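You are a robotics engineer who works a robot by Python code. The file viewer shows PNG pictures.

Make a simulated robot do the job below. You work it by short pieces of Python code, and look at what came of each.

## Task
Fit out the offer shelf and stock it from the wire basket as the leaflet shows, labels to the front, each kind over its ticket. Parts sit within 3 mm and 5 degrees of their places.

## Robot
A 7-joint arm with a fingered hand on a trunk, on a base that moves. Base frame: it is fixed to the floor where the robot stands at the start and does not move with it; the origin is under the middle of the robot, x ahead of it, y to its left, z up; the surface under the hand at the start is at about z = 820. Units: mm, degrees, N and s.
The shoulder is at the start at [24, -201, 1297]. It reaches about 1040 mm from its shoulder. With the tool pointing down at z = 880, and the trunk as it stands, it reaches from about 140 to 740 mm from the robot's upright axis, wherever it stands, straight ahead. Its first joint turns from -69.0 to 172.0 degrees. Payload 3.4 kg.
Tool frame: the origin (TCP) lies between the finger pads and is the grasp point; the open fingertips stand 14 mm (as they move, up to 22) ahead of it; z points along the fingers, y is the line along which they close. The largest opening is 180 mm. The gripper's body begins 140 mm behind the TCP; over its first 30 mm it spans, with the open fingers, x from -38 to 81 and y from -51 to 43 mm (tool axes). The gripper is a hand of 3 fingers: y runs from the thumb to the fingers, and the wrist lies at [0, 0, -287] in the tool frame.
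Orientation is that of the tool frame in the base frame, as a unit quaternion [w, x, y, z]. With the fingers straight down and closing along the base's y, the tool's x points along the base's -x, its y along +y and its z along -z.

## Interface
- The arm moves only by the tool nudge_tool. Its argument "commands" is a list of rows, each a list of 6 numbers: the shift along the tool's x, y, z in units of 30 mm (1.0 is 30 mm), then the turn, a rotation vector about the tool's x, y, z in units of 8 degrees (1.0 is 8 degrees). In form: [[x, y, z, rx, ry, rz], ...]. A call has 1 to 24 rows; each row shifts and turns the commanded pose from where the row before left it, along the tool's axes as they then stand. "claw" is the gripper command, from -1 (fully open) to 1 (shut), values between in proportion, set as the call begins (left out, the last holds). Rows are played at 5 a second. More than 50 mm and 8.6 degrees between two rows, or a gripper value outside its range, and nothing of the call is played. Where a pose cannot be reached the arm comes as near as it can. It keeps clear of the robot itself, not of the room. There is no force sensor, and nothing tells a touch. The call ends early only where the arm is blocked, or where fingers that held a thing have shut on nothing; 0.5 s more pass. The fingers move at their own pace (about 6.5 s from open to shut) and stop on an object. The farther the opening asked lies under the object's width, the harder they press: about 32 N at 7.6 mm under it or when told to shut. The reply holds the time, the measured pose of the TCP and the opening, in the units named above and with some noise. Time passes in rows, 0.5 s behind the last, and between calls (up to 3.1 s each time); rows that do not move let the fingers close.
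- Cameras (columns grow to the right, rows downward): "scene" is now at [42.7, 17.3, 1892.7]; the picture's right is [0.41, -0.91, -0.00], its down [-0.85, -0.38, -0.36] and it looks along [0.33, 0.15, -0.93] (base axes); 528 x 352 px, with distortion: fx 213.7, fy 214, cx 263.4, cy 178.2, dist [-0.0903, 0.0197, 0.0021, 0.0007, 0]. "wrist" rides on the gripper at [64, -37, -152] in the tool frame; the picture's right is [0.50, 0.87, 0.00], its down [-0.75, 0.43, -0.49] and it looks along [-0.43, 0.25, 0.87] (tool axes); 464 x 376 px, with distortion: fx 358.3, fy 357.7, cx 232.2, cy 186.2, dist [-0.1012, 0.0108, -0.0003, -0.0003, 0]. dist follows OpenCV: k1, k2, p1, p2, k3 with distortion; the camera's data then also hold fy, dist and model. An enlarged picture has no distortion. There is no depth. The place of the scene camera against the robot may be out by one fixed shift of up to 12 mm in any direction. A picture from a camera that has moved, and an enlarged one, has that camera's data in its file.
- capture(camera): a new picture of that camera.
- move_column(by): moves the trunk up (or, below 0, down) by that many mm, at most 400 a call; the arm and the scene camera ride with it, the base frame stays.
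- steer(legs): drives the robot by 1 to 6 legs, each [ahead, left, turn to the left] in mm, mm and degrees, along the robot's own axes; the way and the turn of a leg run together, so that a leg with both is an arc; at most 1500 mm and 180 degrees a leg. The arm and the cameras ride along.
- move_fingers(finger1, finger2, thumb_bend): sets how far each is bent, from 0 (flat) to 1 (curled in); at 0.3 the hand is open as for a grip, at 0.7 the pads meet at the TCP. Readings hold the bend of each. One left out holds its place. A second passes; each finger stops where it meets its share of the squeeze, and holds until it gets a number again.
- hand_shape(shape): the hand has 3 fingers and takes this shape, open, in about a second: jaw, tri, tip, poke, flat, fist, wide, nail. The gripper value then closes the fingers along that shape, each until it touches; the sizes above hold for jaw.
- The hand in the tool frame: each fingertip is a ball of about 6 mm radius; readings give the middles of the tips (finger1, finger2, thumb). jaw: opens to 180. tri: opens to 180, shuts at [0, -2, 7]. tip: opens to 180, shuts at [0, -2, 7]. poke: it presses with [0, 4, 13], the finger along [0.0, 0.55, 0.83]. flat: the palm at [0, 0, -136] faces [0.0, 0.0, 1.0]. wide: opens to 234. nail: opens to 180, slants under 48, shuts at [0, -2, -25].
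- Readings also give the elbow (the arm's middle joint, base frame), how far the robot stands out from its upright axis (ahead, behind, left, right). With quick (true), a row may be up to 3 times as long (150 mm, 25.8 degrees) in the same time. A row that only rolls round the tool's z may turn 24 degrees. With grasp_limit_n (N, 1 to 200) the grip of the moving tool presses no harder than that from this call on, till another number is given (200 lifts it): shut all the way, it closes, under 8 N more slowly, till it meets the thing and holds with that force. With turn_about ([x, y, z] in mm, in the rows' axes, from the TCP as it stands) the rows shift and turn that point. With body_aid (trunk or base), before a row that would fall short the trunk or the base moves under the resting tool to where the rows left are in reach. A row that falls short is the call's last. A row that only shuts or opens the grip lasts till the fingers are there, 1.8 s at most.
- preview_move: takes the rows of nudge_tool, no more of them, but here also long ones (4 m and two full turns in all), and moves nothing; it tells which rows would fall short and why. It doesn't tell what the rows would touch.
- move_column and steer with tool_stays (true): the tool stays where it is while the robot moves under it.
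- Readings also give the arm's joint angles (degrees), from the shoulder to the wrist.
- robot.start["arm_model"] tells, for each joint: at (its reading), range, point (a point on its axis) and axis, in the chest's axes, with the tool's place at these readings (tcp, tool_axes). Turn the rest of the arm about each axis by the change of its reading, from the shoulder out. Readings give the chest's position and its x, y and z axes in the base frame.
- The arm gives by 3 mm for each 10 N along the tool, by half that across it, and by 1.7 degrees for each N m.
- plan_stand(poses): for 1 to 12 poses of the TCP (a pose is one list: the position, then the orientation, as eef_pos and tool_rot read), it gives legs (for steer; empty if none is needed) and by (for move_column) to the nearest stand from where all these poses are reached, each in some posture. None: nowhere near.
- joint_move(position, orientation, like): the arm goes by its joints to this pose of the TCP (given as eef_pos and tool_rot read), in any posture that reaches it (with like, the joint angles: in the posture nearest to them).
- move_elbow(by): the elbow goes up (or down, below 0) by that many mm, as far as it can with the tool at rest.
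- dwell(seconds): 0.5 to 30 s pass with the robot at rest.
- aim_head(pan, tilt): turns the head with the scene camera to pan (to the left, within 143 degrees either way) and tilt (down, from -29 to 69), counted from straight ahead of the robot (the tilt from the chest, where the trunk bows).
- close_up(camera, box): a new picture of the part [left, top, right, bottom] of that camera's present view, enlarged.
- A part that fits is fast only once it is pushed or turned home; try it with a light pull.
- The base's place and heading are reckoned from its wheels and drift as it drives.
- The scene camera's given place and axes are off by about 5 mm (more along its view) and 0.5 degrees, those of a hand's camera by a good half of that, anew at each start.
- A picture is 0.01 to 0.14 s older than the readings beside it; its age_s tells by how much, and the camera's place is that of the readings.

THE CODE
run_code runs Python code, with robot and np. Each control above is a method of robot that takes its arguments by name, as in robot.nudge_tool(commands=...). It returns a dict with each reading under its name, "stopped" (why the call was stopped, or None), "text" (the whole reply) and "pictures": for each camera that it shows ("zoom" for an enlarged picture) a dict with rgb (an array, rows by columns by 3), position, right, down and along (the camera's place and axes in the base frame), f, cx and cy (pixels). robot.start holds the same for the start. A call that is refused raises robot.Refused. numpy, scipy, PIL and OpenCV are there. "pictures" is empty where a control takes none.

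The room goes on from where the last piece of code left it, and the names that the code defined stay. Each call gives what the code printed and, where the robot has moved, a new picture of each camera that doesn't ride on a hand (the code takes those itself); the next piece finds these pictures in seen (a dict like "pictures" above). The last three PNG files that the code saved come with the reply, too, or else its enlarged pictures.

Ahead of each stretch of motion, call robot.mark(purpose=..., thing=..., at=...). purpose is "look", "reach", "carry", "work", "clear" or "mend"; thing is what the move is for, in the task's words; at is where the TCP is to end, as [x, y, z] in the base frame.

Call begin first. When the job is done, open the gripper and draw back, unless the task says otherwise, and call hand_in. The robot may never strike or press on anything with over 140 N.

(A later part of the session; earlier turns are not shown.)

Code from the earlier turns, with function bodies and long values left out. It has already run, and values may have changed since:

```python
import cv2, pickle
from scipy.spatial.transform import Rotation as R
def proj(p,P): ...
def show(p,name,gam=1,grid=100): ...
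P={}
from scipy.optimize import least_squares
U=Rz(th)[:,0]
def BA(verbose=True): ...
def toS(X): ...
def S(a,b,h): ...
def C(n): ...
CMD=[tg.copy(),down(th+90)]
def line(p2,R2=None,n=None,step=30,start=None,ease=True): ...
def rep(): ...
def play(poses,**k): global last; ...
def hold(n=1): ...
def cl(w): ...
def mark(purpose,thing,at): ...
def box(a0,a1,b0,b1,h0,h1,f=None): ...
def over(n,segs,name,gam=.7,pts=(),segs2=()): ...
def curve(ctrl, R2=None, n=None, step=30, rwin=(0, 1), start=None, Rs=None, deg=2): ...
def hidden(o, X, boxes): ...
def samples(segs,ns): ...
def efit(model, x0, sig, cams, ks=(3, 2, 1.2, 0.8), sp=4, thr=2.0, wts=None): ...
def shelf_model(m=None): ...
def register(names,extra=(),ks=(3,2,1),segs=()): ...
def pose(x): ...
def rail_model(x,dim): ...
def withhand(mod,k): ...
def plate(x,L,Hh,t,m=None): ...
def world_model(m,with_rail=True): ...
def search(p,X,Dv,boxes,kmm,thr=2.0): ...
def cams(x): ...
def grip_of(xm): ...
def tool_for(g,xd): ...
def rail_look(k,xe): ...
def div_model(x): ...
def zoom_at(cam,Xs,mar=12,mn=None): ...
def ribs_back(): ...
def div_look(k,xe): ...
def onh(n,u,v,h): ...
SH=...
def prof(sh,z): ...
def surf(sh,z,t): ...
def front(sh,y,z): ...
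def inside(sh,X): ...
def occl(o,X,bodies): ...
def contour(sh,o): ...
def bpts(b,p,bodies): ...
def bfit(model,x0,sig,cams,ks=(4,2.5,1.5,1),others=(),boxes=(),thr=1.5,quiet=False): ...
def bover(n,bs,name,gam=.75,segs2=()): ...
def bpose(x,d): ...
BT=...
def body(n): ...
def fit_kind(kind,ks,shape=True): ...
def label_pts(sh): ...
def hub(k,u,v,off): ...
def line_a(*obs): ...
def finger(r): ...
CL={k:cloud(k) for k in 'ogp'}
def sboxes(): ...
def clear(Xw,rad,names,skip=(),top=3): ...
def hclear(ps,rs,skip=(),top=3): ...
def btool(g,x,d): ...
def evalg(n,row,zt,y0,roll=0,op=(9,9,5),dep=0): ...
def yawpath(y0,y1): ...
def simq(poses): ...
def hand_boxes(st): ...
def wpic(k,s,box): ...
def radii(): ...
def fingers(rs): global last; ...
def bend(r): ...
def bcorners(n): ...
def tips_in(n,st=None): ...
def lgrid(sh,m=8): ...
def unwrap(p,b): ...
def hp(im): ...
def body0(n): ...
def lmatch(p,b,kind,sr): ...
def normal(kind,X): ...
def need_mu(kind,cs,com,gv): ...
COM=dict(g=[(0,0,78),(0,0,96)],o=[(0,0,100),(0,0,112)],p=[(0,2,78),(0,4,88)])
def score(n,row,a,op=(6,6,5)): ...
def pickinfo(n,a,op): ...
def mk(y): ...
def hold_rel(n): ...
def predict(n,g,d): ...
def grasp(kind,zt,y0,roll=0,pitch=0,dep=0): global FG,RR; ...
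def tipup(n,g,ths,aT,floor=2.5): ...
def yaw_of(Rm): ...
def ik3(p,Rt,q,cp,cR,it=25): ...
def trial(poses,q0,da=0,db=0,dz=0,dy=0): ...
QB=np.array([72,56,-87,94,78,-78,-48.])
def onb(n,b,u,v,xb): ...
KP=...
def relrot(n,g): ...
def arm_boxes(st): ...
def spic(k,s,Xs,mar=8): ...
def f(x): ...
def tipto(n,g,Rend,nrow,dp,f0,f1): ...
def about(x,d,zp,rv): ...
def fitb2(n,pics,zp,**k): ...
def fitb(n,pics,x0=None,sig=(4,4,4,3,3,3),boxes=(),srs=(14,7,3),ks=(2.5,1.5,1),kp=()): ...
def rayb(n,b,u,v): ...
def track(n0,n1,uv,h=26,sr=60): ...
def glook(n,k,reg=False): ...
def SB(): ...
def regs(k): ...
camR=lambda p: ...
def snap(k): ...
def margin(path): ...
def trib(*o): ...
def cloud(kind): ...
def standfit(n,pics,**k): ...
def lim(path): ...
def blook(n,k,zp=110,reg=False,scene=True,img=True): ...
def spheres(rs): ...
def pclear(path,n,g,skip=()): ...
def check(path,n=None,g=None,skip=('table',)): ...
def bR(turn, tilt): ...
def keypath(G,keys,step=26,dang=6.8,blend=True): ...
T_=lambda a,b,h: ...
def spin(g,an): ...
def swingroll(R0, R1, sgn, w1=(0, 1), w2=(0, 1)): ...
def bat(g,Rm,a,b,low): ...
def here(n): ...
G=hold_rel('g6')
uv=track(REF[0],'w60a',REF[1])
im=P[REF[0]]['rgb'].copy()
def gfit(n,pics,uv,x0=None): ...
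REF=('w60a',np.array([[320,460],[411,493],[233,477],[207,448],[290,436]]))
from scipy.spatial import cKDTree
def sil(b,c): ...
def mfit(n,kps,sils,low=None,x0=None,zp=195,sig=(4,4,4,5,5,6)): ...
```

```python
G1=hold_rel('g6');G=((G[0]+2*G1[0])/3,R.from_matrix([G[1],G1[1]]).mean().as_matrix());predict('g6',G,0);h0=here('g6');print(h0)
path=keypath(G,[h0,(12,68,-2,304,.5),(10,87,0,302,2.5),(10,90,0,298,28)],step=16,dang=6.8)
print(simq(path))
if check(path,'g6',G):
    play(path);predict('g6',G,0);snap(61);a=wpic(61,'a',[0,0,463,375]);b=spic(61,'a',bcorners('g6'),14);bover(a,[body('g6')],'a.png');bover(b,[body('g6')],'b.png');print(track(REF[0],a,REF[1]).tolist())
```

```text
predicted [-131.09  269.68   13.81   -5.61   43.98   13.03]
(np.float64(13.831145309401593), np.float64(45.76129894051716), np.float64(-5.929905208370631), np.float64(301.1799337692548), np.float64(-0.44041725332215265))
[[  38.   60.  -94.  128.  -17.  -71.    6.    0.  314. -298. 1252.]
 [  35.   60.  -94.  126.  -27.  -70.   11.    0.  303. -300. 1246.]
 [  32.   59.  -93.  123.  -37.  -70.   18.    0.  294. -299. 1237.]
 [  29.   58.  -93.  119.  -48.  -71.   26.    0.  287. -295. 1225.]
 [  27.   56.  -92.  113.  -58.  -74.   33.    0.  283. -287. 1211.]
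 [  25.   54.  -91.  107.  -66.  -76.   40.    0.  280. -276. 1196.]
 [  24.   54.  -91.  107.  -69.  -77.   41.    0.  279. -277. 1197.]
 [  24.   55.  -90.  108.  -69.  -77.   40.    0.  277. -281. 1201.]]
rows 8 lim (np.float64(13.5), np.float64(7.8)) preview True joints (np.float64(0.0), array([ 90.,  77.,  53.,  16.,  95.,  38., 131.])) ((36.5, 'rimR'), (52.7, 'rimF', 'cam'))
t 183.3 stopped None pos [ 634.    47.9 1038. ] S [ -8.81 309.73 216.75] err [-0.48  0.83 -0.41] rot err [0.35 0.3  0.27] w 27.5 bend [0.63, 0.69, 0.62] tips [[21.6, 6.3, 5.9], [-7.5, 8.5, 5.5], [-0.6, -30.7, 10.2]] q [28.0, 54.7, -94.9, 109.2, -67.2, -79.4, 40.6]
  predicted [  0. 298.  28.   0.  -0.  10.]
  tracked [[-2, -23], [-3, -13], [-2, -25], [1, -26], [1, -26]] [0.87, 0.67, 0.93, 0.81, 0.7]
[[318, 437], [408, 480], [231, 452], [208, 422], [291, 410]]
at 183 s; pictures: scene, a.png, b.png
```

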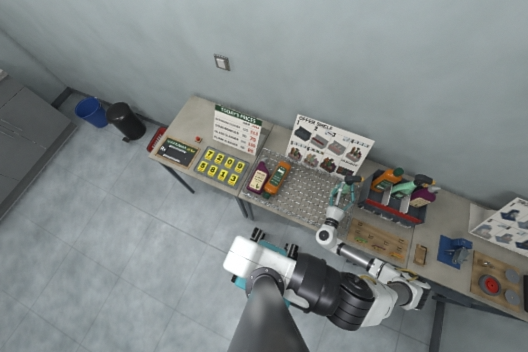

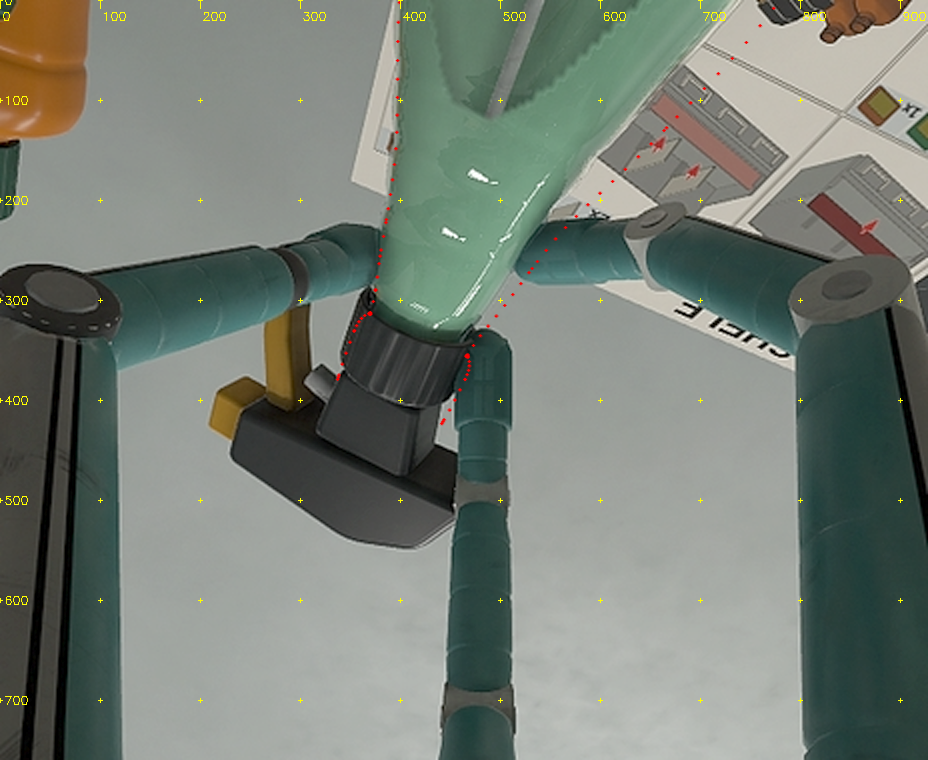

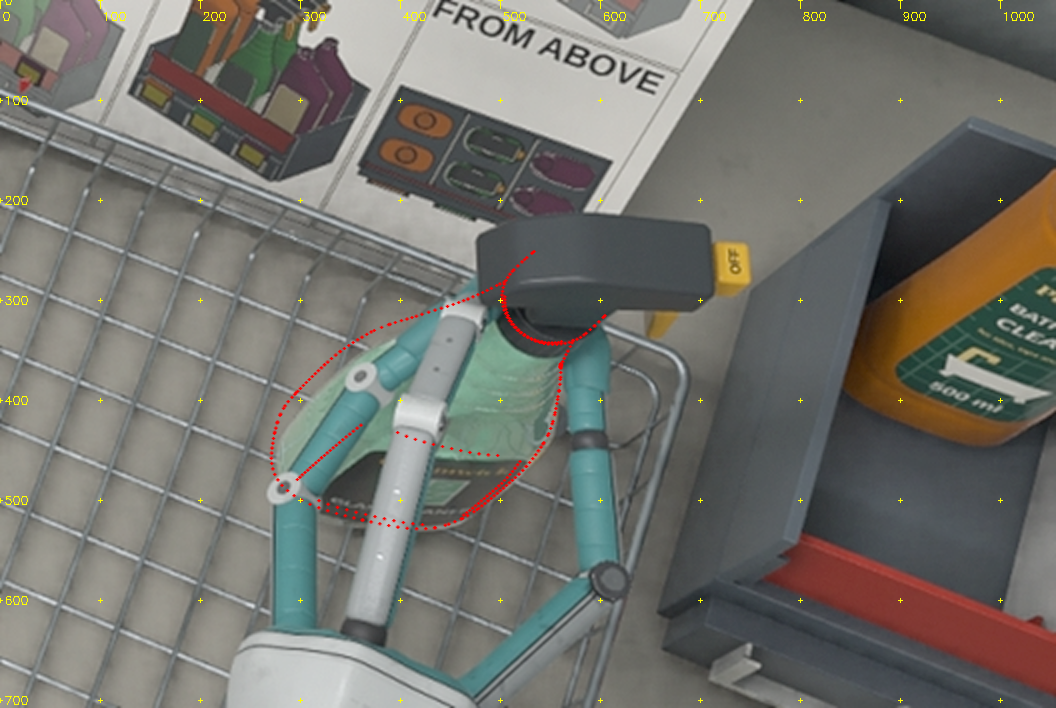

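```python
uv=np.array([[316,431],[406,477],[231,452],[209,424],[290,410]]);REF=('w61a',uv)
mfit('g6',[('w61a',KP[:5],uv)],[('w61a',[(394,20),(392,150),(381,225),(722,5),(625,110),(548,215)]),('s61a',[(275,455),(320,388),(535,470),(558,400),(440,530)])],sig=(5,5,6,5,5,12))
bover('w61a',[body('g6')],'a.png');bover('s61a',[body('g6')],'b.png');b=wpic(61,'b',[150,95,310,240]);show(P[b],'c.png')
```

```text
res [-0.5 -2.5  0.6 -0.2 -0.7  0.5 -0.7  0.2  0.9 -0.3 -1.8  0.4  0.   1.3  3.2 -1.2 -5.4 -1.3 -2.   1.4  0.6 -0.6 -0.5 -1.9 -0.5 -0.5  0.8]
[  6.65 289.86  17.09  -2.09  -2.47  19.51]
tips in bottle [[7.0, 22.4, 179.9], [7.6, 19.9, 209.0], [-2.5, -16.7, 196.0]] dist [6.09 5.07 2.56]
  turned in hand (bottle axes x back,y left,z up) [-2.29 -2.27  9.51] TCP in bottle [ -0.6   14.31 201.02] lowest 15.2
at 183 s; pictures: a.png, b.png, c.png
```

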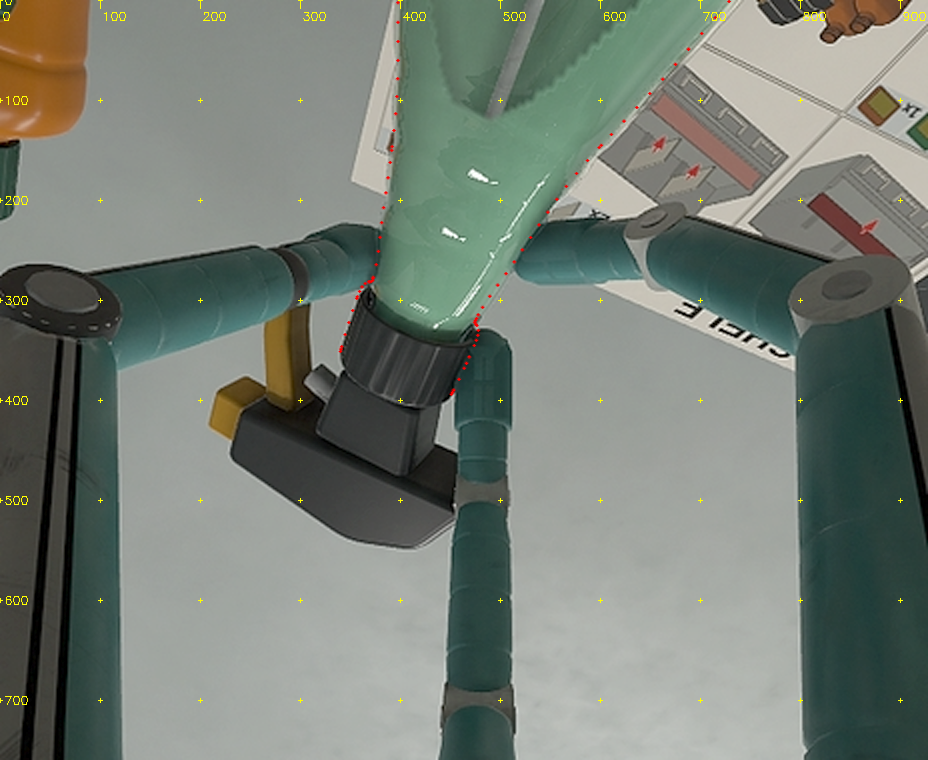

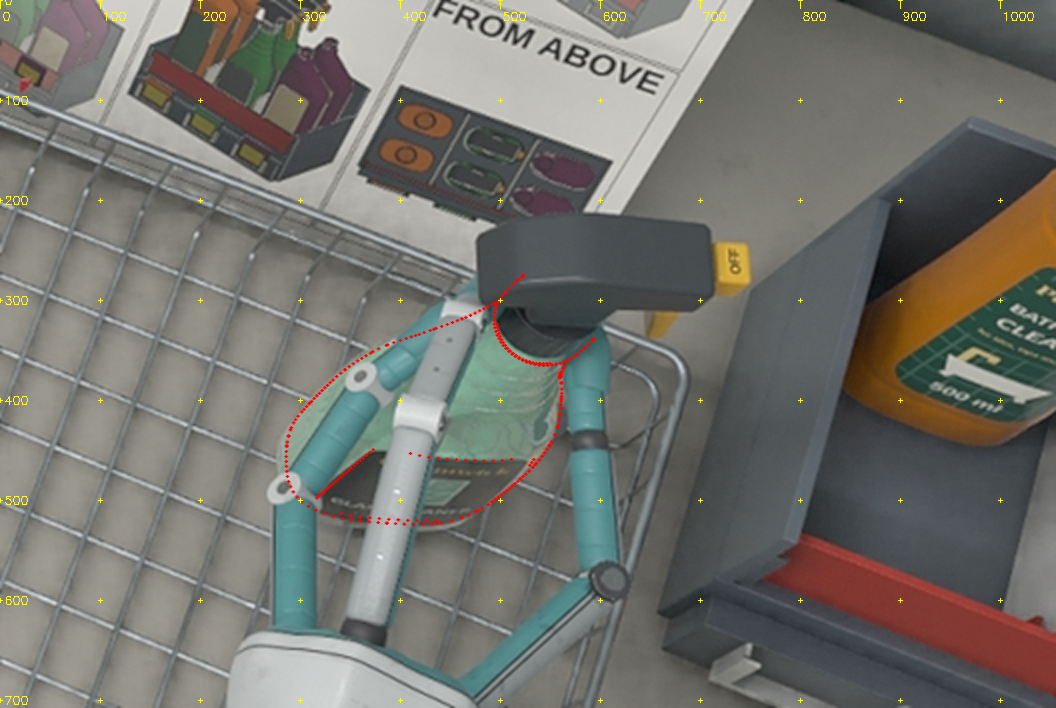

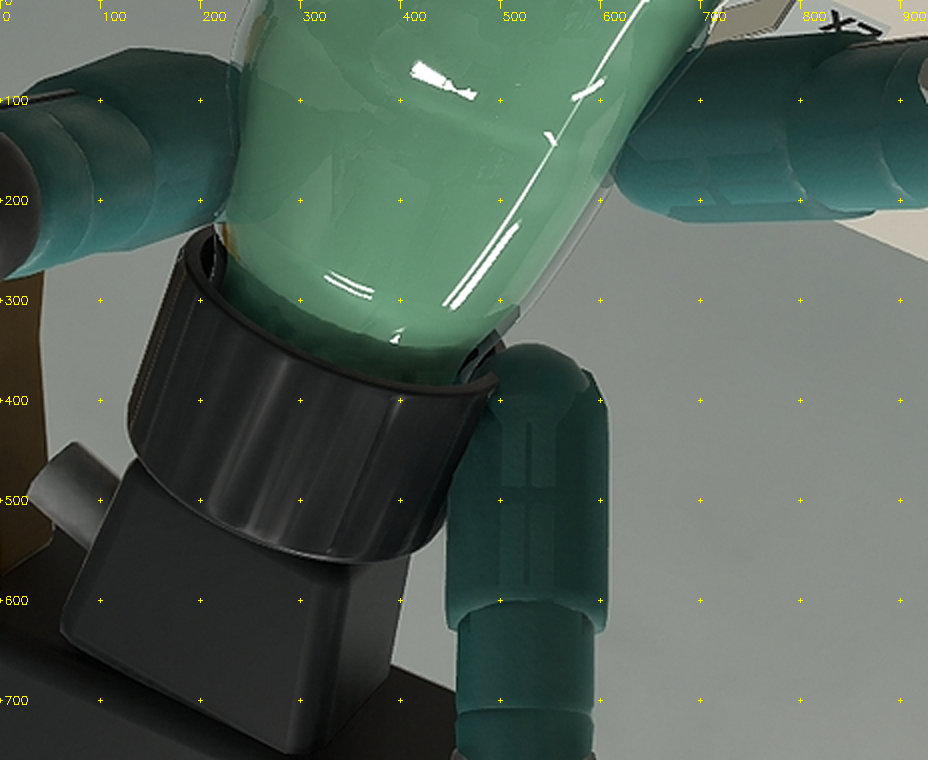

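```python
G=hold_rel('g6')
path=curve([T_(4,280,135)[0],T_(10,150,152)[0],T_(35,25,152)[0],T_(46,0,141)[0]],T_(0,0,0)[1],step=25,rwin=(0.05,.8))
print(simq(path)[::3])
if check(path,'g6',G) and len(path)<=24:
    play(path);predict('g6',G,0);snap(62);a=wpic(62,'a',[0,0,463,375]);b=spic(62,'a',np.r_[bcorners('g6'),[S(0,-60,58),S(0,100,58)]],10);regs(62)
    bover(a,[body('g6')],'a.png');bover(b,[body('g6')],'b.png');print(track(REF[0],a,REF[1]).tolist())
```

```text
[[  28.   56.  -94.  111.  -67.  -79.   40.    0.  288. -286. 1213.]
 [  29.   60.  -90.  120.  -61.  -80.   33.    0.  284. -302. 1235.]
 [  30.   67.  -85.  128.  -53.  -82.   30.    0.  272. -328. 1273.]
 [  29.   75.  -81.  127.  -48.  -81.   36.    0.  249. -352. 1317.]
 [  30.   82.  -79.  121.  -45.  -74.   44.    0.  230. -367. 1356.]
 [  30.   85.  -78.  114.  -47.  -66.   51.    0.  223. -371. 1372.]]
rows 16 lim (np.float64(29.9), np.float64(2.5)) preview True joints (np.float64(0.0), array([ 94.,  62.,  53.,  16.,  97.,  33., 121.])) ((13.1, 'divL'), (41.0, 'g3', 'f12'))
t 187.9 stopped None pos [ 716.2 -241.7 1164.5] S [ 45.03  13.55 343.25] err [-0.29 -0.8   1.23] rot err [-0.1   0.1  -0.12] w 27.5 bend [0.63, 0.69, 0.62] tips [[21.6, 6.3, 5.9], [-6.2, 7.8, 4.4], [-0.6, -30.7, 10.2]] q [31.0, 84.6, -79.1, 115.8, -45.8, -67.4, 49.3]
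  predicted [ 46.   0. 141.  -0.  -0.   0.]
  n [335] med px 0.03 x [-0.05  0.07  0.15 -0.   -0.   -0.  ] sd [0.87 0.79 0.77 0.04 0.04 0.05]
  tracked [[1, 0], [0, -1], [1, 0], [1, 0], [1, 0]] [0.95, 0.94, 0.99, 0.98, 0.91]
[[317, 431], [406, 476], [232, 452], [210, 424], [291, 410]]
at 188 s; pictures: scene, a.png, b.png
```

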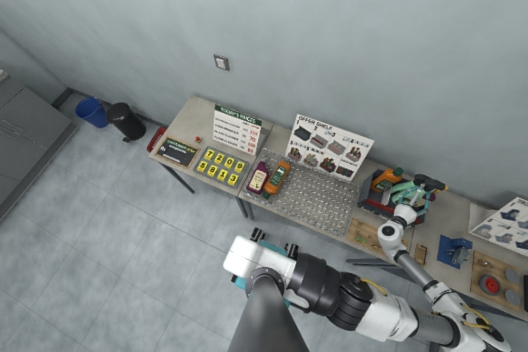

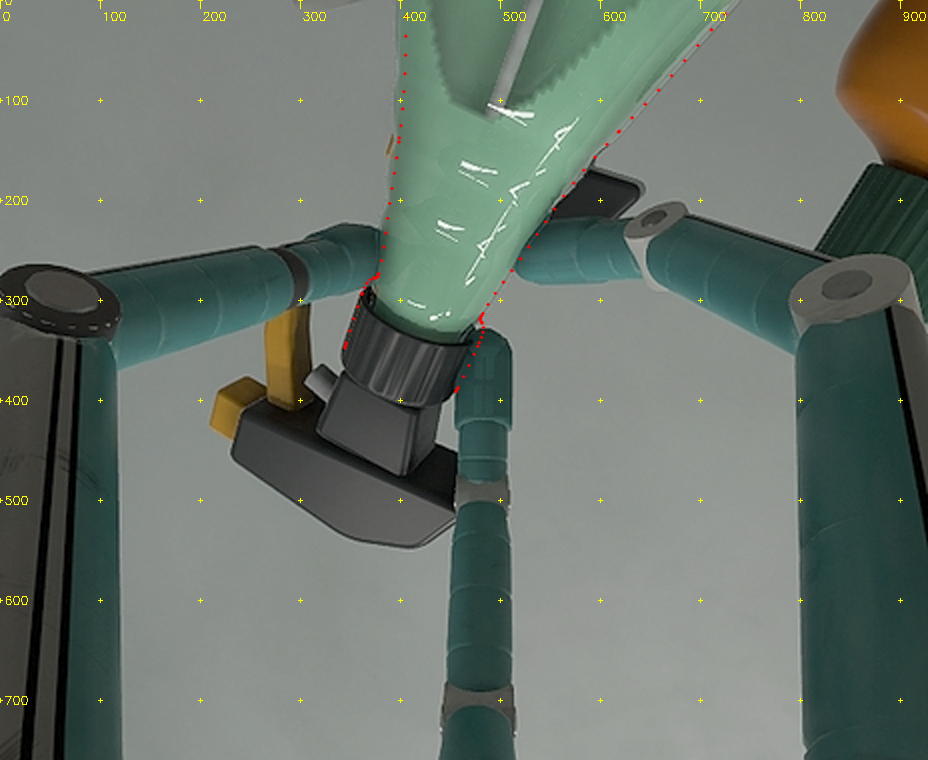

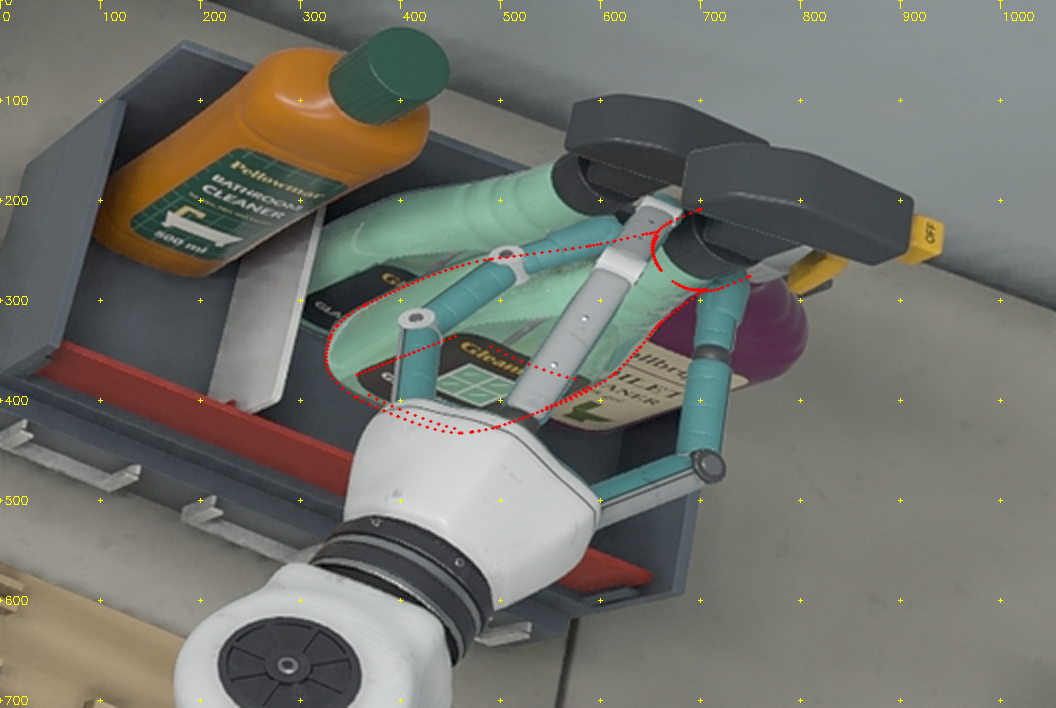

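```python
uv=track(REF[0],'w62a',REF[1]);x=BT['g6'][1].copy()
print(proj(C('s62a'),KP[:5]@body('g6')[1].T+body('g6')[2]))
for i in range(3):x=fitb('g6',['w62a','s62a'],x0=x,sig=(5,5,5,2,2,3),kp=[('w62a',KP[:5],uv)],boxes=SB(),ks=(4,2.5,1.5,1) if i==0 else (2.5,1.5,1))
BT['g6'][1]=x;tips_in('g6');relrot('g6',G);bover('w62a',[body('g6')],'a.png');bover('s62a',[body('g6')],'b.png');print(proj(C('s62a'),KP[:5]@body('g6')[1].T+body('g6')[2]))
```

```text
tracked [[1, 0], [0, -1], [1, 0], [1, 0], [1, 0]] [0.95, 0.94, 0.99, 0.98, 0.91]
[[791.63 262.27]
 [716.38 234.28]
 [893.45 267.9 ]
 [925.71 269.57]
 [826.21 256.25]]
  g6 ['w62a', 's62a'] lab [0, 22] edge [37, 108] inl 0.87 x [ 43.92   1.57 145.14   0.91   1.59  -2.49] sd [0.48 0.35 0.28 0.12 0.17 0.47] [np.float64(7.4)]
  g6 ['w62a', 's62a'] lab [0, 23] edge [34, 108] inl 0.88 x [ 43.82   1.69 145.25   0.94   1.62  -2.45] sd [0.46 0.34 0.29 0.11 0.16 0.46] [np.float64(7.1)]
  g6 ['w62a', 's62a'] lab [0, 23] edge [35, 108] inl 0.88 x [ 43.84   1.65 145.21   0.93   1.62  -2.47] sd [0.47 0.34 0.28 0.11 0.16 0.46] [np.float64(7.2)]
tips in bottle [[3.1, 21.9, 177.1], [1.6, 20.0, 204.9], [-5.5, -17.1, 193.9]] dist [4.13 3.79 3.37]
  turned in hand (bottle axes x back,y left,z up) [ 0.93  1.62 -2.47] TCP in bottle [ -4.6   15.78 196.54] lowest 144.3
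[[806.03 252.24]
 [731.83 221.14]
 [908.74 258.8 ]
 [940.72 262.17]
 [840.81 247.45]]
at 188 s; pictures: a.png, b.png
```

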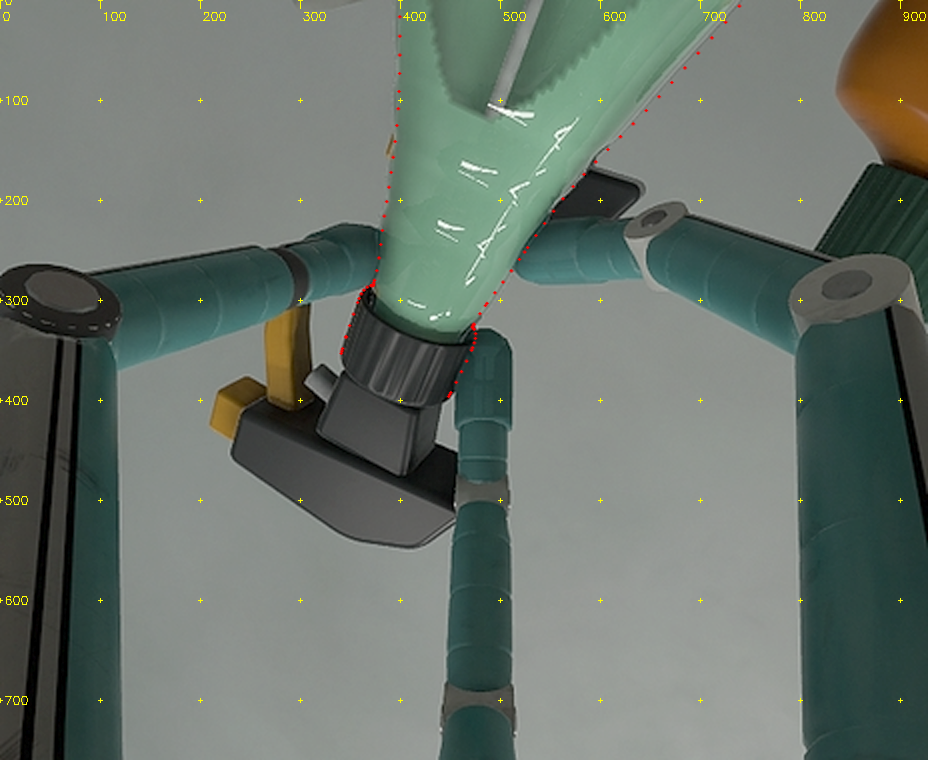

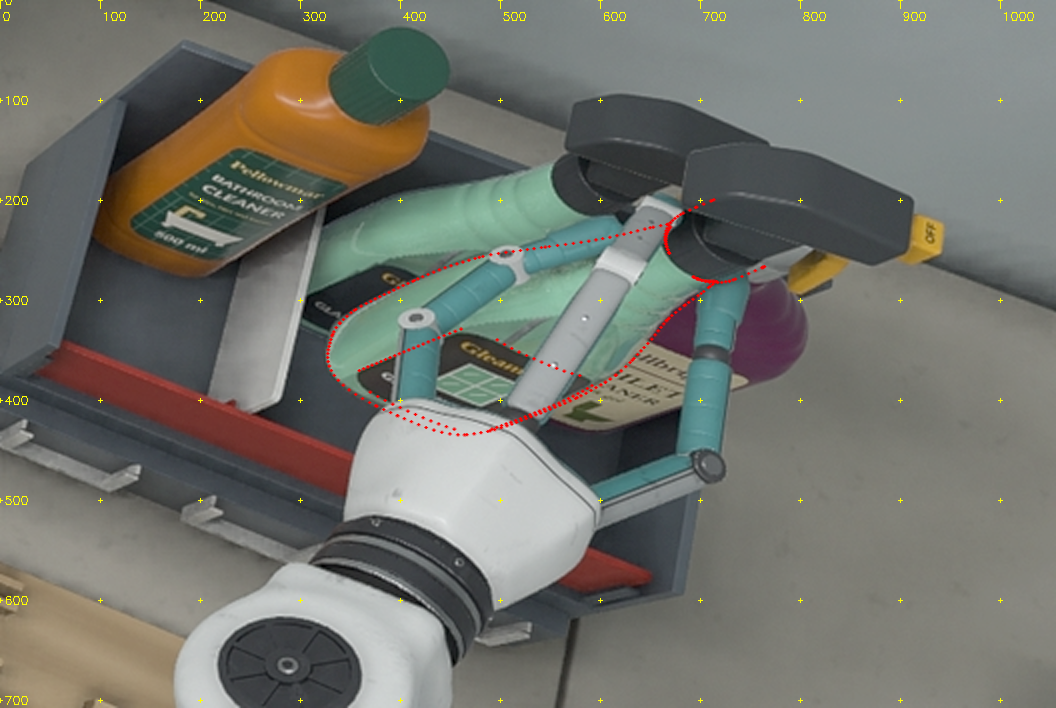

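```python
def glook2(n,k):
    snap(k);a=wpic(k,'a',[0,0,463,375]);b=spic(k,'a',np.r_[bcorners(n),[S(0,-60,58),S(0,100,58)]],10);regs(k)
    uv=track(REF[0],a,REF[1]);x=BT[n][1].copy()
    for i in range(2):x=fitb(n,[a,b],x0=x,sig=(5,5,5,2,2,3),kp=[(a,KP[:5],uv)],boxes=SB(),ks=(4,2.5,1.5,1) if i==0 else (2.5,1.5,1))
    BT[n][1]=x;tips_in(n);relrot(n,G);bover(a,[body(n)],'a.png');bover(b,[body(n)],'b.png')
G=hold_rel('g6')
path=curve([T_(47.8,0,120)[0],T_(47.8,0,64.5)[0]],T_(0,0,0)[1],step=17,rwin=(0,.4))
if check(path,'g6',G):
    play(path);predict('g6',G,0);glook2('g6',63)
```

```text
rows 5 lim (np.float64(20.1), np.float64(1.9)) preview True joints (np.float64(0.0), array([ 92.,  63.,  66.,  32., 107.,  48., 112.])) ((6.4, 'base'), (41.7, 'g3', 'f12'))
t 189.4 stopped None pos [ 714.2 -238.6 1083.5] S [ 43.34  16.82 262.25] err [0.05 1.05 1.21] rot err [-0.01  0.13  0.09] w 27.5 bend [0.63, 0.69, 0.62] tips [[21.6, 6.3, 5.9], [-6.2, 7.8, 4.4], [-0.6, -30.7, 10.2]] q [31.0, 77.7, -86.7, 103.3, -56.1, -68.6, 59.6]
  predicted [47.8 -0.  64.5  0.  -0.  -0. ]
  n [394] med px 0.47 x [ 0.08  0.09  0.5   0.03 -0.02 -0.08] sd [0.85 0.74 0.7  0.04 0.04 0.04]
  tracked [[1, -1], [1, -1], [2, -1], [2, 0], [1, 0]] [0.95, 0.95, 0.99, 0.99, 0.92]
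  g6 ['w63a', 's63a'] lab [0, 19] edge [38, 87] inl 0.88 x [47.11 -0.04 63.73 -0.42  0.12  0.56] sd [0.42 0.35 0.24 0.12 0.13 0.45] [np.float64(6.1)]
  g6 ['w63a', 's63a'] lab [0, 19] edge [38, 88] inl 0.89 x [47.14 -0.03 63.73 -0.41  0.11  0.57] sd [0.42 0.34 0.24 0.12 0.13 0.44] [np.float64(6.2)]
tips in bottle [[4.1, 22.5, 178.0], [2.6, 20.4, 205.8], [-4.7, -16.6, 194.5]] dist [5.12 4.18 2.73]
  turned in hand (bottle axes x back,y left,z up) [-0.41  0.11  0.57] TCP in bottle [ -4.18  14.45 197.41] lowest 63.5
at 189 s; pictures: scene, a.png, b.png
```

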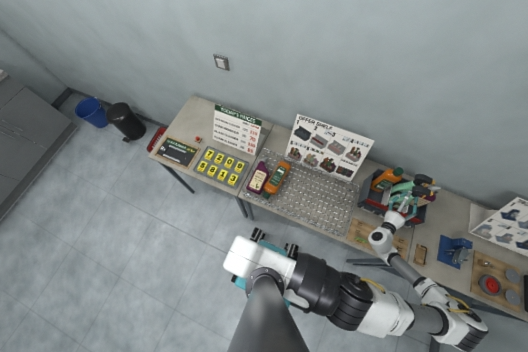

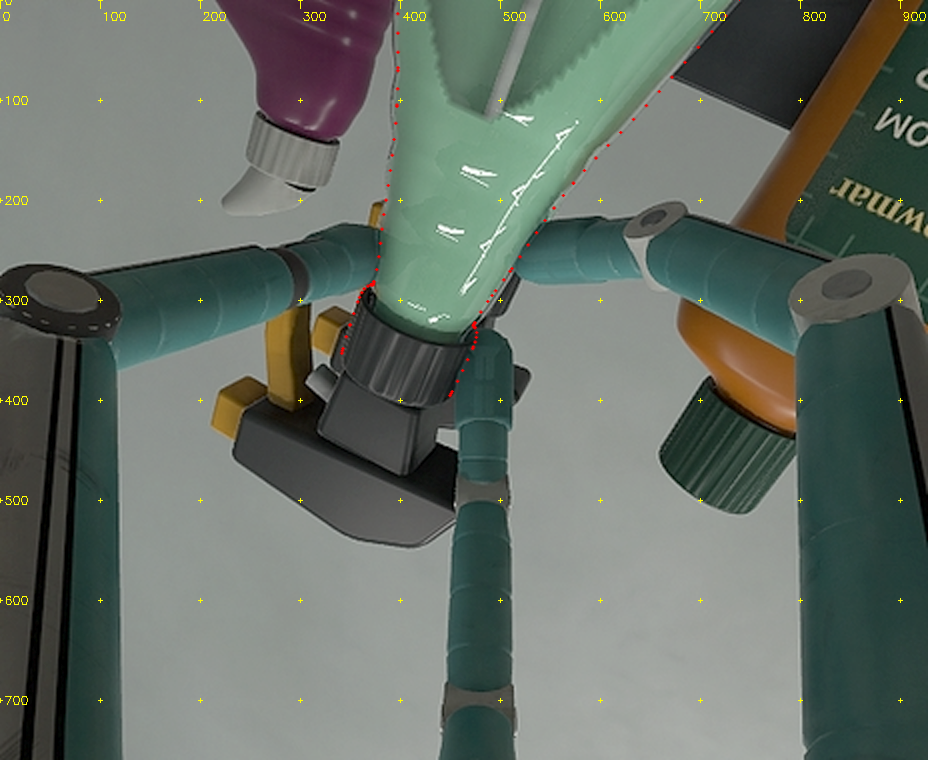

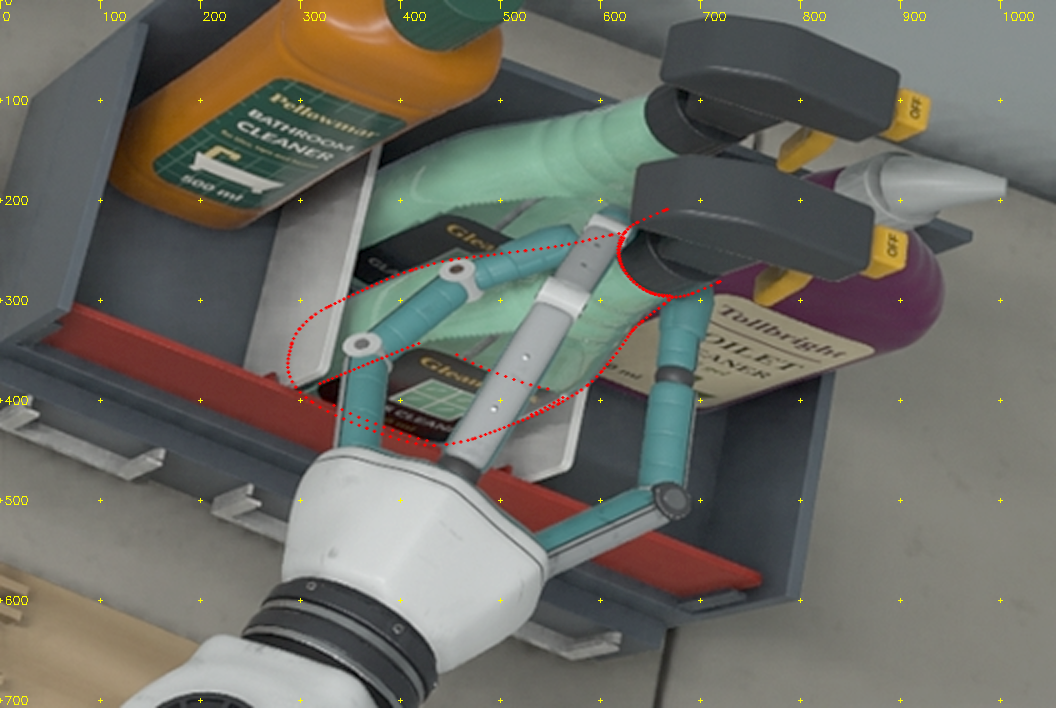

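```python
G=hold_rel('g6')
play(line(*T_(47.8,0,55.8),n=2));predict('g6',G,0);BT['g6'][1][2]=58.1
print(hclear(CMD,np.array([42,22.5,46.]),top=4))
mark('clear','green glass cleaner',CMD[0]-70*U)
fingers([42,22.5,45])
snap(64);a=wpic(64,'a',[0,0,463,375]);b=spic(64,'a',np.r_[bcorners('g6'),[S(0,-60,58),S(0,100,58)]],10);regs(64)
BT['g6'][1]=standfit('g6',[a,b]);tips_in('g6');bover(a,[body('g6')],'a.png');bover(b,[body('g6')],'b.png')
print(hclear(CMD,None,top=4))
```

```text
t 190.2 stopped None pos [ 714.8 -239.9 1078.7] S [ 43.81  15.47 257.45] err [0.09 1.04 4.24] rot err [-0.06 -0.15  0.39] w 27.6 bend [0.63, 0.69, 0.62] tips [[21.6, 6.3, 5.9], [-7.4, 8.1, 5.3], [-0.6, -30.7, 10.2]] q [30.6, 76.6, -86.6, 102.2, -56.1, -69.3, 60.2]
  predicted [47.8 -0.  55.8 -0.   0.  -0. ]
[(-2.4, 'g6', 'f22'), (41.3, 'g3', 'f12'), (48.1, 'o4', 'f12'), (64.1, 'divL', 'f11')]
t 192.4 stopped None pos [ 714.8 -240.4 1074.8] S [ 43.77  14.97 253.55] err [0.09 0.54 0.34] rot err [-0.06 -0.14  0.23] w 61.9 bend [0.54, 0.66, 0.53] tips [[38.3, 21.2, 7.0], [-15.3, 5.7, 9.1], [-0.5, -46.5, 8.6]] q [30.5, 76.4, -86.6, 101.6, -56.2, -69.2, 60.5]
   radii [43.78 16.33 46.5 ] asked [42, 22.5, 45]
  n [400] med px 0.02 x [ 0.07  0.18  0.48  0.03 -0.01 -0.07] sd [0.85 0.74 0.7  0.04 0.04 0.04]
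  g6 ['w64a', 's64a'] lab [0, 10] edge [65, 98] inl 0.75 x [44.62 -0.66 58.11  0.02 -0.01  0.34] sd [0.17 0.13 0.05 0.03 0.03 0.53] []
  g6 ['w64a', 's64a'] lab [0, 10] edge [65, 98] inl 0.75 x [44.6  -0.66 58.11  0.02 -0.01  0.34] sd [0.17 0.13 0.05 0.03 0.03 0.53] []
tips in bottle [[14.1, 38.5, 160.5], [9.3, 15.6, 211.2], [-8.4, -30.6, 189.0]] dist [19.17  2.2  12.7 ]
[(-5.4, 'g6', 'f22'), (41.1, 'g3', 'f12'), (47.8, 'o4', 'f12'), (63.2, 'divL', 'f11')]
at 193 s; pictures: scene, a.png, b.png
```

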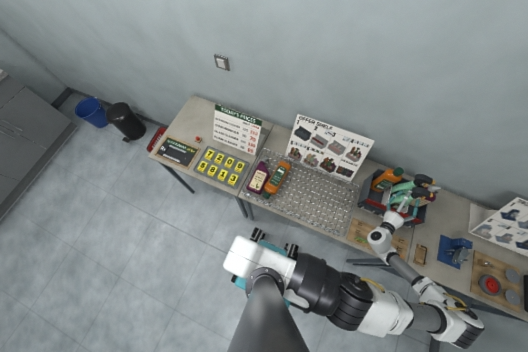

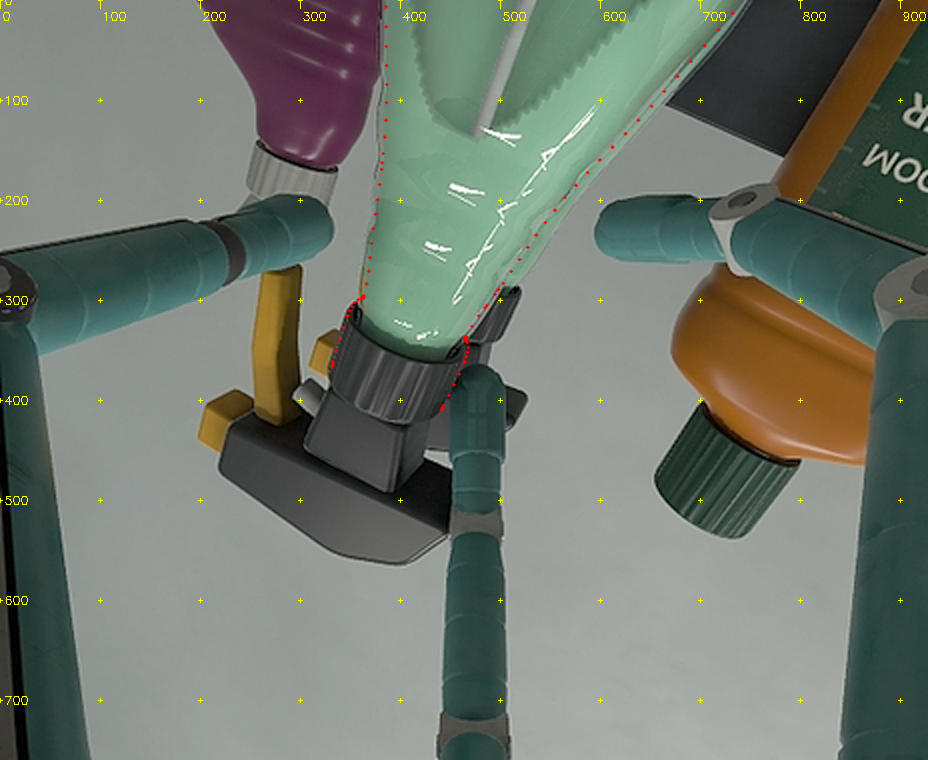

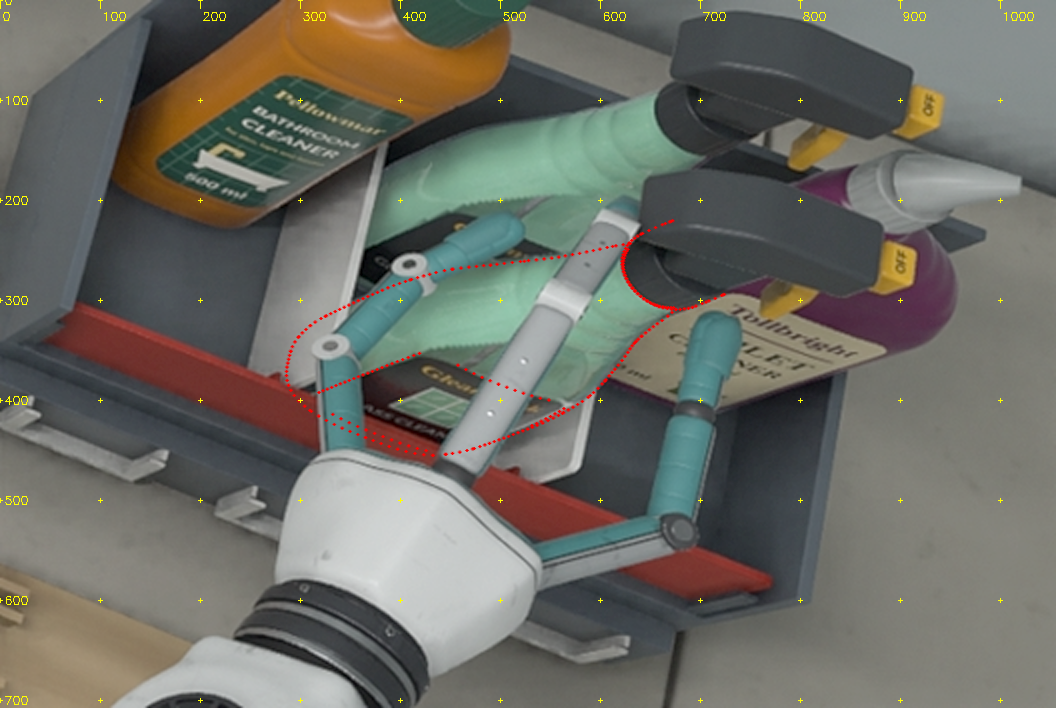

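```python
BT['g6'][1][:2]=[46,-.3]
def fclear(ps,n):
    X,Rr,N=spheres(None);Xw=X@ps[1].T+ps[0];return [clear(Xw[i*36:i*36+36],Rr[i*36:i*36+36],N[i*36:i*36+36],top=1)[0] for i in range(3)]
p0=toS(CMD[0])
for d in([0,0,0],[0,6,-2],[-5,9,-3],[-14,11,-3],[-30,14,-3],[-55,22,-3]):print(d,fclear((S(*(p0+d)),CMD[1]),'g6'))
KIND='o';ZC=120
for nm,a in(('flip',(124,-22,7,0,-6)),('non',(124,22,7,0,-6))):
    g,rs,pk=pickinfo('o2',a,np.array([8,10,2.5]));print(nm,grasp('o',*a)[2].round(0).tolist(),hclear(btool(g,[47.8,105.9,58.1,0,0,0],0),rs+[5,7,9],skip=['o2'],top=3))
    for sg in(1,-1):
      for q0 in (QB,np.r_[QB[:6],150],np.r_[QB[:6],-150]):
        ps=[bat(g,bR(sg*t,ti),a_,b,lo) for t,ti,a_,b,lo in[(180-6.8*sg,0,-62,646,3),(140,0,-62,560,5),(90,10,-65,480,5),(45,30,-65,430,5),(10,50,-45,400,10),(0,75,-25,350,100),(0,90,0,200,150),(0,90,48,106,140),(0,90,48,106,58)]]
        t=trial(ps,q0);print(nm,sg,'err',t[:,7].max(),'margin',t[:,8].tolist(),'j7',t[:,6].tolist())
```

```text
[0, 0, 0] [(11.0, 'g6', 'f12'), (-5.9, 'g6', 'f22'), (7.4, 'g6', 'th2')]
[0, 6, -2] [(15.8, 'g6', 'f12'), (-0.8, 'g6', 'f22'), (4.4, 'g6', 'th2')]
[-5, 9, -3] [(17.2, 'g6', 'f12'), (1.3, 'g6', 'f22'), (4.3, 'g6', 'th2')]
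[-14, 11, -3] [(18.7, 'g6', 'f12'), (4.6, 'g6', 'f22'), (9.3, 'g6', 'th2')]
[-30, 14, -3] [(24.3, 'g6', 'f12'), (15.2, 'g6', 'f22'), (21.8, 'g6', 'th2')]
[-55, 22, -3] [(43.0, 'g6', 'f12'), (38.9, 'g6', 'f22'), (44.0, 'g6', 'th2')]
[30.5 56.5 63. ] [[(2.8, 'o2', 'f12'), (15.6, 'table', 'f12')], [(1.1, 'o2', 'f22'), (15.6, 'table', 'f22')], [(-5.5, 'p1', 'th2'), (0.4, 'o2', 'th2')]]
flip [[1.0, 36.0, 100.0], [1.0, 39.0, 176.0], [1.0, -36.0, 116.0]] [(7.8, 'wallL', 'f11'), (11.0, 'g6', 'th2'), (20.4, 'rail', 'f11')]
flip 1 err 0.0 margin [11.0, 35.0, 29.0, 17.0, 20.0, 21.0, 29.0, 41.0, 54.0] j7 [-161.0, -129.0, -88.0, -39.0, 0.0, 16.0, 47.0, 65.0, 71.0]
flip 1 err 587.0 margin [9.0, 1.0, 0.0, 0.0, 0.0, 0.0, 0.0, 0.0, 2.0] j7 [163.0, 171.0, 172.0, 172.0, 172.0, 172.0, 172.0, 172.0, 164.0]
flip 1 err 0.0 margin [10.0, 38.0, 29.0, 17.0, 20.0, 21.0, 29.0, 41.0, 54.0] j7 [-162.0, -130.0, -90.0, -41.0, -2.0, 14.0, 47.0, 64.0, 71.0]
flip -1 err 1121.0 margin [11.0, 0.0, 0.0, 0.0, 0.0, 0.0, 0.0, 0.0, 0.0] j7 [-161.0, -172.0, -172.0, -172.0, -172.0, -172.0, -172.0, -127.0, -172.0]
flip -1 err 0.0 margin [9.0, 16.0, 14.0, 10.0, 19.0, 14.0, 15.0, 20.0, 22.0] j7 [163.0, 122.0, 81.0, 57.0, 43.0, 41.0, 55.0, 69.0, 76.0]
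flip -1 err 1121.0 margin [10.0, 0.0, 0.0, 0.0, 0.0, 0.0, 0.0, 0.0, 0.0] j7 [-162.0, -172.0, -172.0, -172.0, -172.0, -172.0, -172.0, -128.0, -172.0]
[56.5 30.5 63. ] [[(-6.5, 'p1', 'f12'), (0.3, 'o2', 'f12')], [(4.0, 'o2', 'f22'), (8.7, 'p1', 'f22')], [(0.4, 'o2', 'th2'), (15.6, 'table', 'th2')]]
non [[1.0, -39.0, 176.0], [1.0, -36.0, 100.0], [1.0, 36.0, 116.0]] [(-5.2, 'divL', 'f21'), (7.5, 'g6', 'f22'), (19.4, 'rail', 'f21')]
non 1 err 382.0 margin [25.0, 34.0, 37.0, 19.0, 19.0, 5.0, 0.0, 0.0, 0.0] j7 [-2.0, 27.0, 64.0, 109.0, 148.0, 167.0, 172.0, 172.0, 172.0]
non 1 err 667.0 margin [0.0, 0.0, 0.0, 0.0, 1.0, 2.0, 0.0, 0.0, 0.0] j7 [172.0, 172.0, 172.0, 172.0, 133.0, 164.0, 172.0, 172.0, 172.0]
non 1 err 0.0 margin [25.0, 28.0, 32.0, 19.0, 19.0, 18.0, 4.0, 8.0, 25.0] j7 [-5.0, 23.0, 60.0, 101.0, 136.0, 154.0, 168.0, 164.0, 147.0]
non -1 err 0.0 margin [25.0, 39.0, 31.0, 15.0, 1.0, 4.0, 10.0, 17.0, 19.0] j7 [-2.0, -44.0, -91.0, -113.0, -135.0, -147.0, -132.0, -118.0, -112.0]
non -1 err 639.0 margin [0.0, 0.0, 0.0, 11.0, 24.0, 20.0, 9.0, 12.0, 27.0] j7 [172.0, 172.0, 172.0, 149.0, 136.0, 151.0, 163.0, 160.0, 145.0]
non -1 err 0.0 margin [25.0, 37.0, 34.0, 19.0, 2.0, 4.0, 10.0, 17.0, 19.0] j7 [-5.0, -47.0, -93.0, -116.0, -136.0, -147.0, -132.0, -118.0, -112.0]
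at 193 s; pictures: none, as the robot has not moved
```

```python
for zt in(106,109,112,115,118):
  for y0,roll in((-22,7),(-22,10),(-24,7),(-24,10),(-25,5)):
    a=(zt,y0,roll,0,-6);g,rs,cs=grasp('o',*a)
    mu=[round(need_mu('o',cs,np.array(c),[1,0,0]),2) for c in[(0,0,75)]+COM['o']]
    print(a[:3],rs,cs[:,2],mu,hclear(btool(g,[47.8,105.9,58.1,0,0,0],0),rs+[5,7,9],skip=['o2'],top=3),hclear(btool(g,BT['o2'][1],-1),rs+[8,8,2.5],skip=['o2'],top=1))
```

```text
(106, -22, 7) [30.5 50.5 63. ] [ 82. 152.  98.] [np.float64(0.18), np.float64(0.14), np.float64(0.16)] [(-9.4, 'wallL', 'f11'), (2.7, 'rail', 'f11'), (7.7, 'g6', 'th2')] [(4.6, 'p1', 'th2')]
(106, -22, 10) [29.  60.5 63.5] [ 84. 164.  94.] [np.float64(0.19), np.float64(0.12), np.float64(0.2)] [(-6.4, 'wallL', 'f11'), (5.3, 'rail', 'f11'), (7.3, 'g6', 'th2')] [(7.0, 'p1', 'th2')]
(106, -24, 7) [27.5 44.5 65. ] [ 84. 148.  98.] [np.float64(0.2), np.float64(0.14), np.float64(0.16)] [(-7.8, 'wallL', 'f11'), (4.1, 'rail', 'f11'), (8.0, 'g6', 'th2')] [(5.0, 'p1', 'th2')]
(106, -24, 10) [25.5 52.5 65.5] [ 86. 156.  94.] [np.float64(0.21), np.float64(0.13), np.float64(0.2)] [(-4.9, 'wallL', 'f11'), (7.0, 'rail', 'f11'), (7.7, 'g6', 'th2')] [(7.5, 'p1', 'th2')]
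(106, -25, 5) [27.  38.5 65.5] [ 84. 142. 100.] [np.float64(0.22), np.float64(0.16), np.float64(0.15)] [(-8.9, 'wallL', 'f11'), (3.2, 'rail', 'f11'), (8.7, 'g6', 'th2')] [(3.6, 'p1', 'th2')]
(109, -22, 7) [30.5 51.  63. ] [ 84. 156. 102.] [np.float64(0.2), np.float64(0.15), np.float64(0.13)] [(-6.6, 'wallL', 'f11'), (5.6, 'rail', 'f11'), (8.0, 'g6', 'th2')] [(2.6, 'p1', 'th2')]
(109, -22, 10) [28.5 62.  63.5] [ 88. 168.  98.] [np.float64(0.22), np.float64(0.14), np.float64(0.17)] [(-3.8, 'wallL', 'f11'), (7.7, 'g6', 'th2'), (8.4, 'rail', 'f11')] [(5.1, 'p1', 'th2')]
(109, -24, 7) [27. 45. 65.] [ 88. 150. 102.] [np.float64(0.24), np.float64(0.16), np.float64(0.13)] [(-5.2, 'wallL', 'f11'), (7.3, 'rail', 'f11'), (8.4, 'g6', 'th2')] [(3.0, 'p1', 'th2')]
(109, -24, 10) [25.5 53.5 65.5] [ 90. 160.  98.] [np.float64(0.25), np.float64(0.16), np.float64(0.18)] [(-2.3, 'wallL', 'f11'), (8.0, 'g6', 'th2'), (9.9, 'rail', 'f11')] [(5.5, 'p1', 'th2')]
(109, -25, 5) [27.  38.5 65.5] [ 86. 144. 104.] [np.float64(0.24), np.float64(0.18), np.float64(0.12)] [(-6.4, 'wallL', 'f11'), (6.1, 'rail', 'f11'), (9.1, 'g6', 'th2')] [(1.8, 'p1', 'th2')]
(112, -22, 7) [30.5 52.  63. ] [ 88. 160. 104.] [np.float64(0.23), np.float64(0.16), np.float64(0.12)] [(-3.9, 'wallL', 'f11'), (8.5, 'g6', 'th2'), (8.5, 'rail', 'f11')] [(0.7, 'p1', 'th2')]
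(112, -22, 10) [28.5 63.  63.5] [ 90. 172. 102.] [np.float64(0.24), np.float64(0.16), np.float64(0.14)] [(-1.0, 'wallL', 'f11'), (8.1, 'g6', 'th2'), (11.4, 'rail', 'f11')] [(3.1, 'p1', 'th2')]
(112, -24, 7) [27.5 45.5 65. ] [ 90. 154. 104.] [np.float64(0.25), np.float64(0.17), np.float64(0.12)] [(-2.6, 'wallL', 'f11'), (8.8, 'g6', 'th2'), (10.0, 'rail', 'f11')] [(1.1, 'p1', 'th2')]
(112, -24, 10) [25.5 55.  65.5] [ 92. 164. 100.] [np.float64(0.27), np.float64(0.18), np.float64(0.16)] [(0.5, 'wallL', 'f11'), (8.4, 'g6', 'th2'), (12.9, 'rail', 'f11')] [(3.6, 'p1', 'th2')]
(112, -25, 5) [27.  39.  65.5] [ 90. 148. 106.] [np.float64(0.26), np.float64(0.19), np.float64(0.11)] [(-3.6, 'wallL', 'f11'), (9.1, 'rail', 'f11'), (9.5, 'g6', 'th2')] [(-0.0, 'p1', 'th2')]
(115, -22, 7) [30.5 53.  63. ] [ 90. 164. 108.] [np.float64(0.24), np.float64(0.17), np.float64(0.1)] [(-1.1, 'wallL', 'f11'), (9.0, 'g6', 'th2'), (11.5, 'rail', 'f11')] [(-1.1, 'p1', 'th2')]
(115, -22, 10) [28.5 65.  63.5] [ 94. 176. 104.] [np.float64(0.27), np.float64(0.19), np.float64(0.13)] [(1.8, 'wallL', 'f11'), (8.5, 'g6', 'th2'), (14.3, 'rail', 'f11')] [(1.3, 'p1', 'th2')]
(115, -24, 7) [27.  46.5 65. ] [ 94. 158. 108.] [np.float64(0.28), np.float64(0.21), np.float64(0.1)] [(0.6, 'wallL', 'f11'), (9.3, 'g6', 'th2'), (13.2, 'rail', 'f11')] [(-0.7, 'p1', 'th2')]
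(115, -24, 10) [25.5 56.  65.5] [ 96. 168. 104.] [np.float64(0.3), np.float64(0.22), np.float64(0.13)] [(3.4, 'wallL', 'f11'), (8.9, 'g6', 'th2'), (15.9, 'rail', 'f11')] [(1.7, 'p1', 'th2')]
(115, -25, 5) [27.  39.  65.5] [ 92. 150. 110.] [np.float64(0.28), np.float64(0.21), np.float64(0.1)] [(-0.6, 'wallL', 'f11'), (10.1, 'g6', 'th2'), (12.1, 'rail', 'f11')] [(-1.8, 'p1', 'th2')]
(118, -22, 7) [30.5 54.5 63. ] [ 94. 168. 110.] [np.float64(0.27), np.float64(0.2), np.float64(0.1)] [(1.9, 'wallL', 'f11'), (9.6, 'g6', 'th2'), (14.4, 'rail', 'f11')] [(-2.8, 'p1', 'th2')]
(118, -22, 10) [28.5 66.  63.5] [ 96. 180. 108.] [np.float64(0.28), np.float64(0.21), np.float64(0.1)] [(4.8, 'wallL', 'f11'), (9.0, 'g6', 'th2'), (17.3, 'rail', 'f11')] [(-0.5, 'p1', 'th2')]
(118, -24, 7) [27.5 47.5 65. ] [ 96. 162. 110.] [np.float64(0.29), np.float64(0.22), np.float64(0.1)] [(3.3, 'wallL', 'f11'), (9.9, 'g6', 'th2'), (15.9, 'rail', 'f11')] [(-2.4, 'p1', 'th2')]
(118, -24, 10) [25.5 57.5 65.5] [ 98. 172. 106.] [np.float64(0.31), np.float64(0.23), np.float64(0.11)] [(6.3, 'wallL', 'f11'), (9.3, 'g6', 'th2'), (18.8, 'rail', 'f11')] [(-0.1, 'p1', 'th2')]
(118, -25, 5) [27.  39.5 66. ] [ 96. 154. 112.] [np.float64(0.31), np.float64(0.23), np.float64(0.11)] [(2.3, 'wallL', 'f11'), (10.3, 'g6', 'th2'), (15.0, 'rail', 'f11')] [(-3.7, 'p1', 'th2')]
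at 193 s; pictures: none, as the robot has not moved
```

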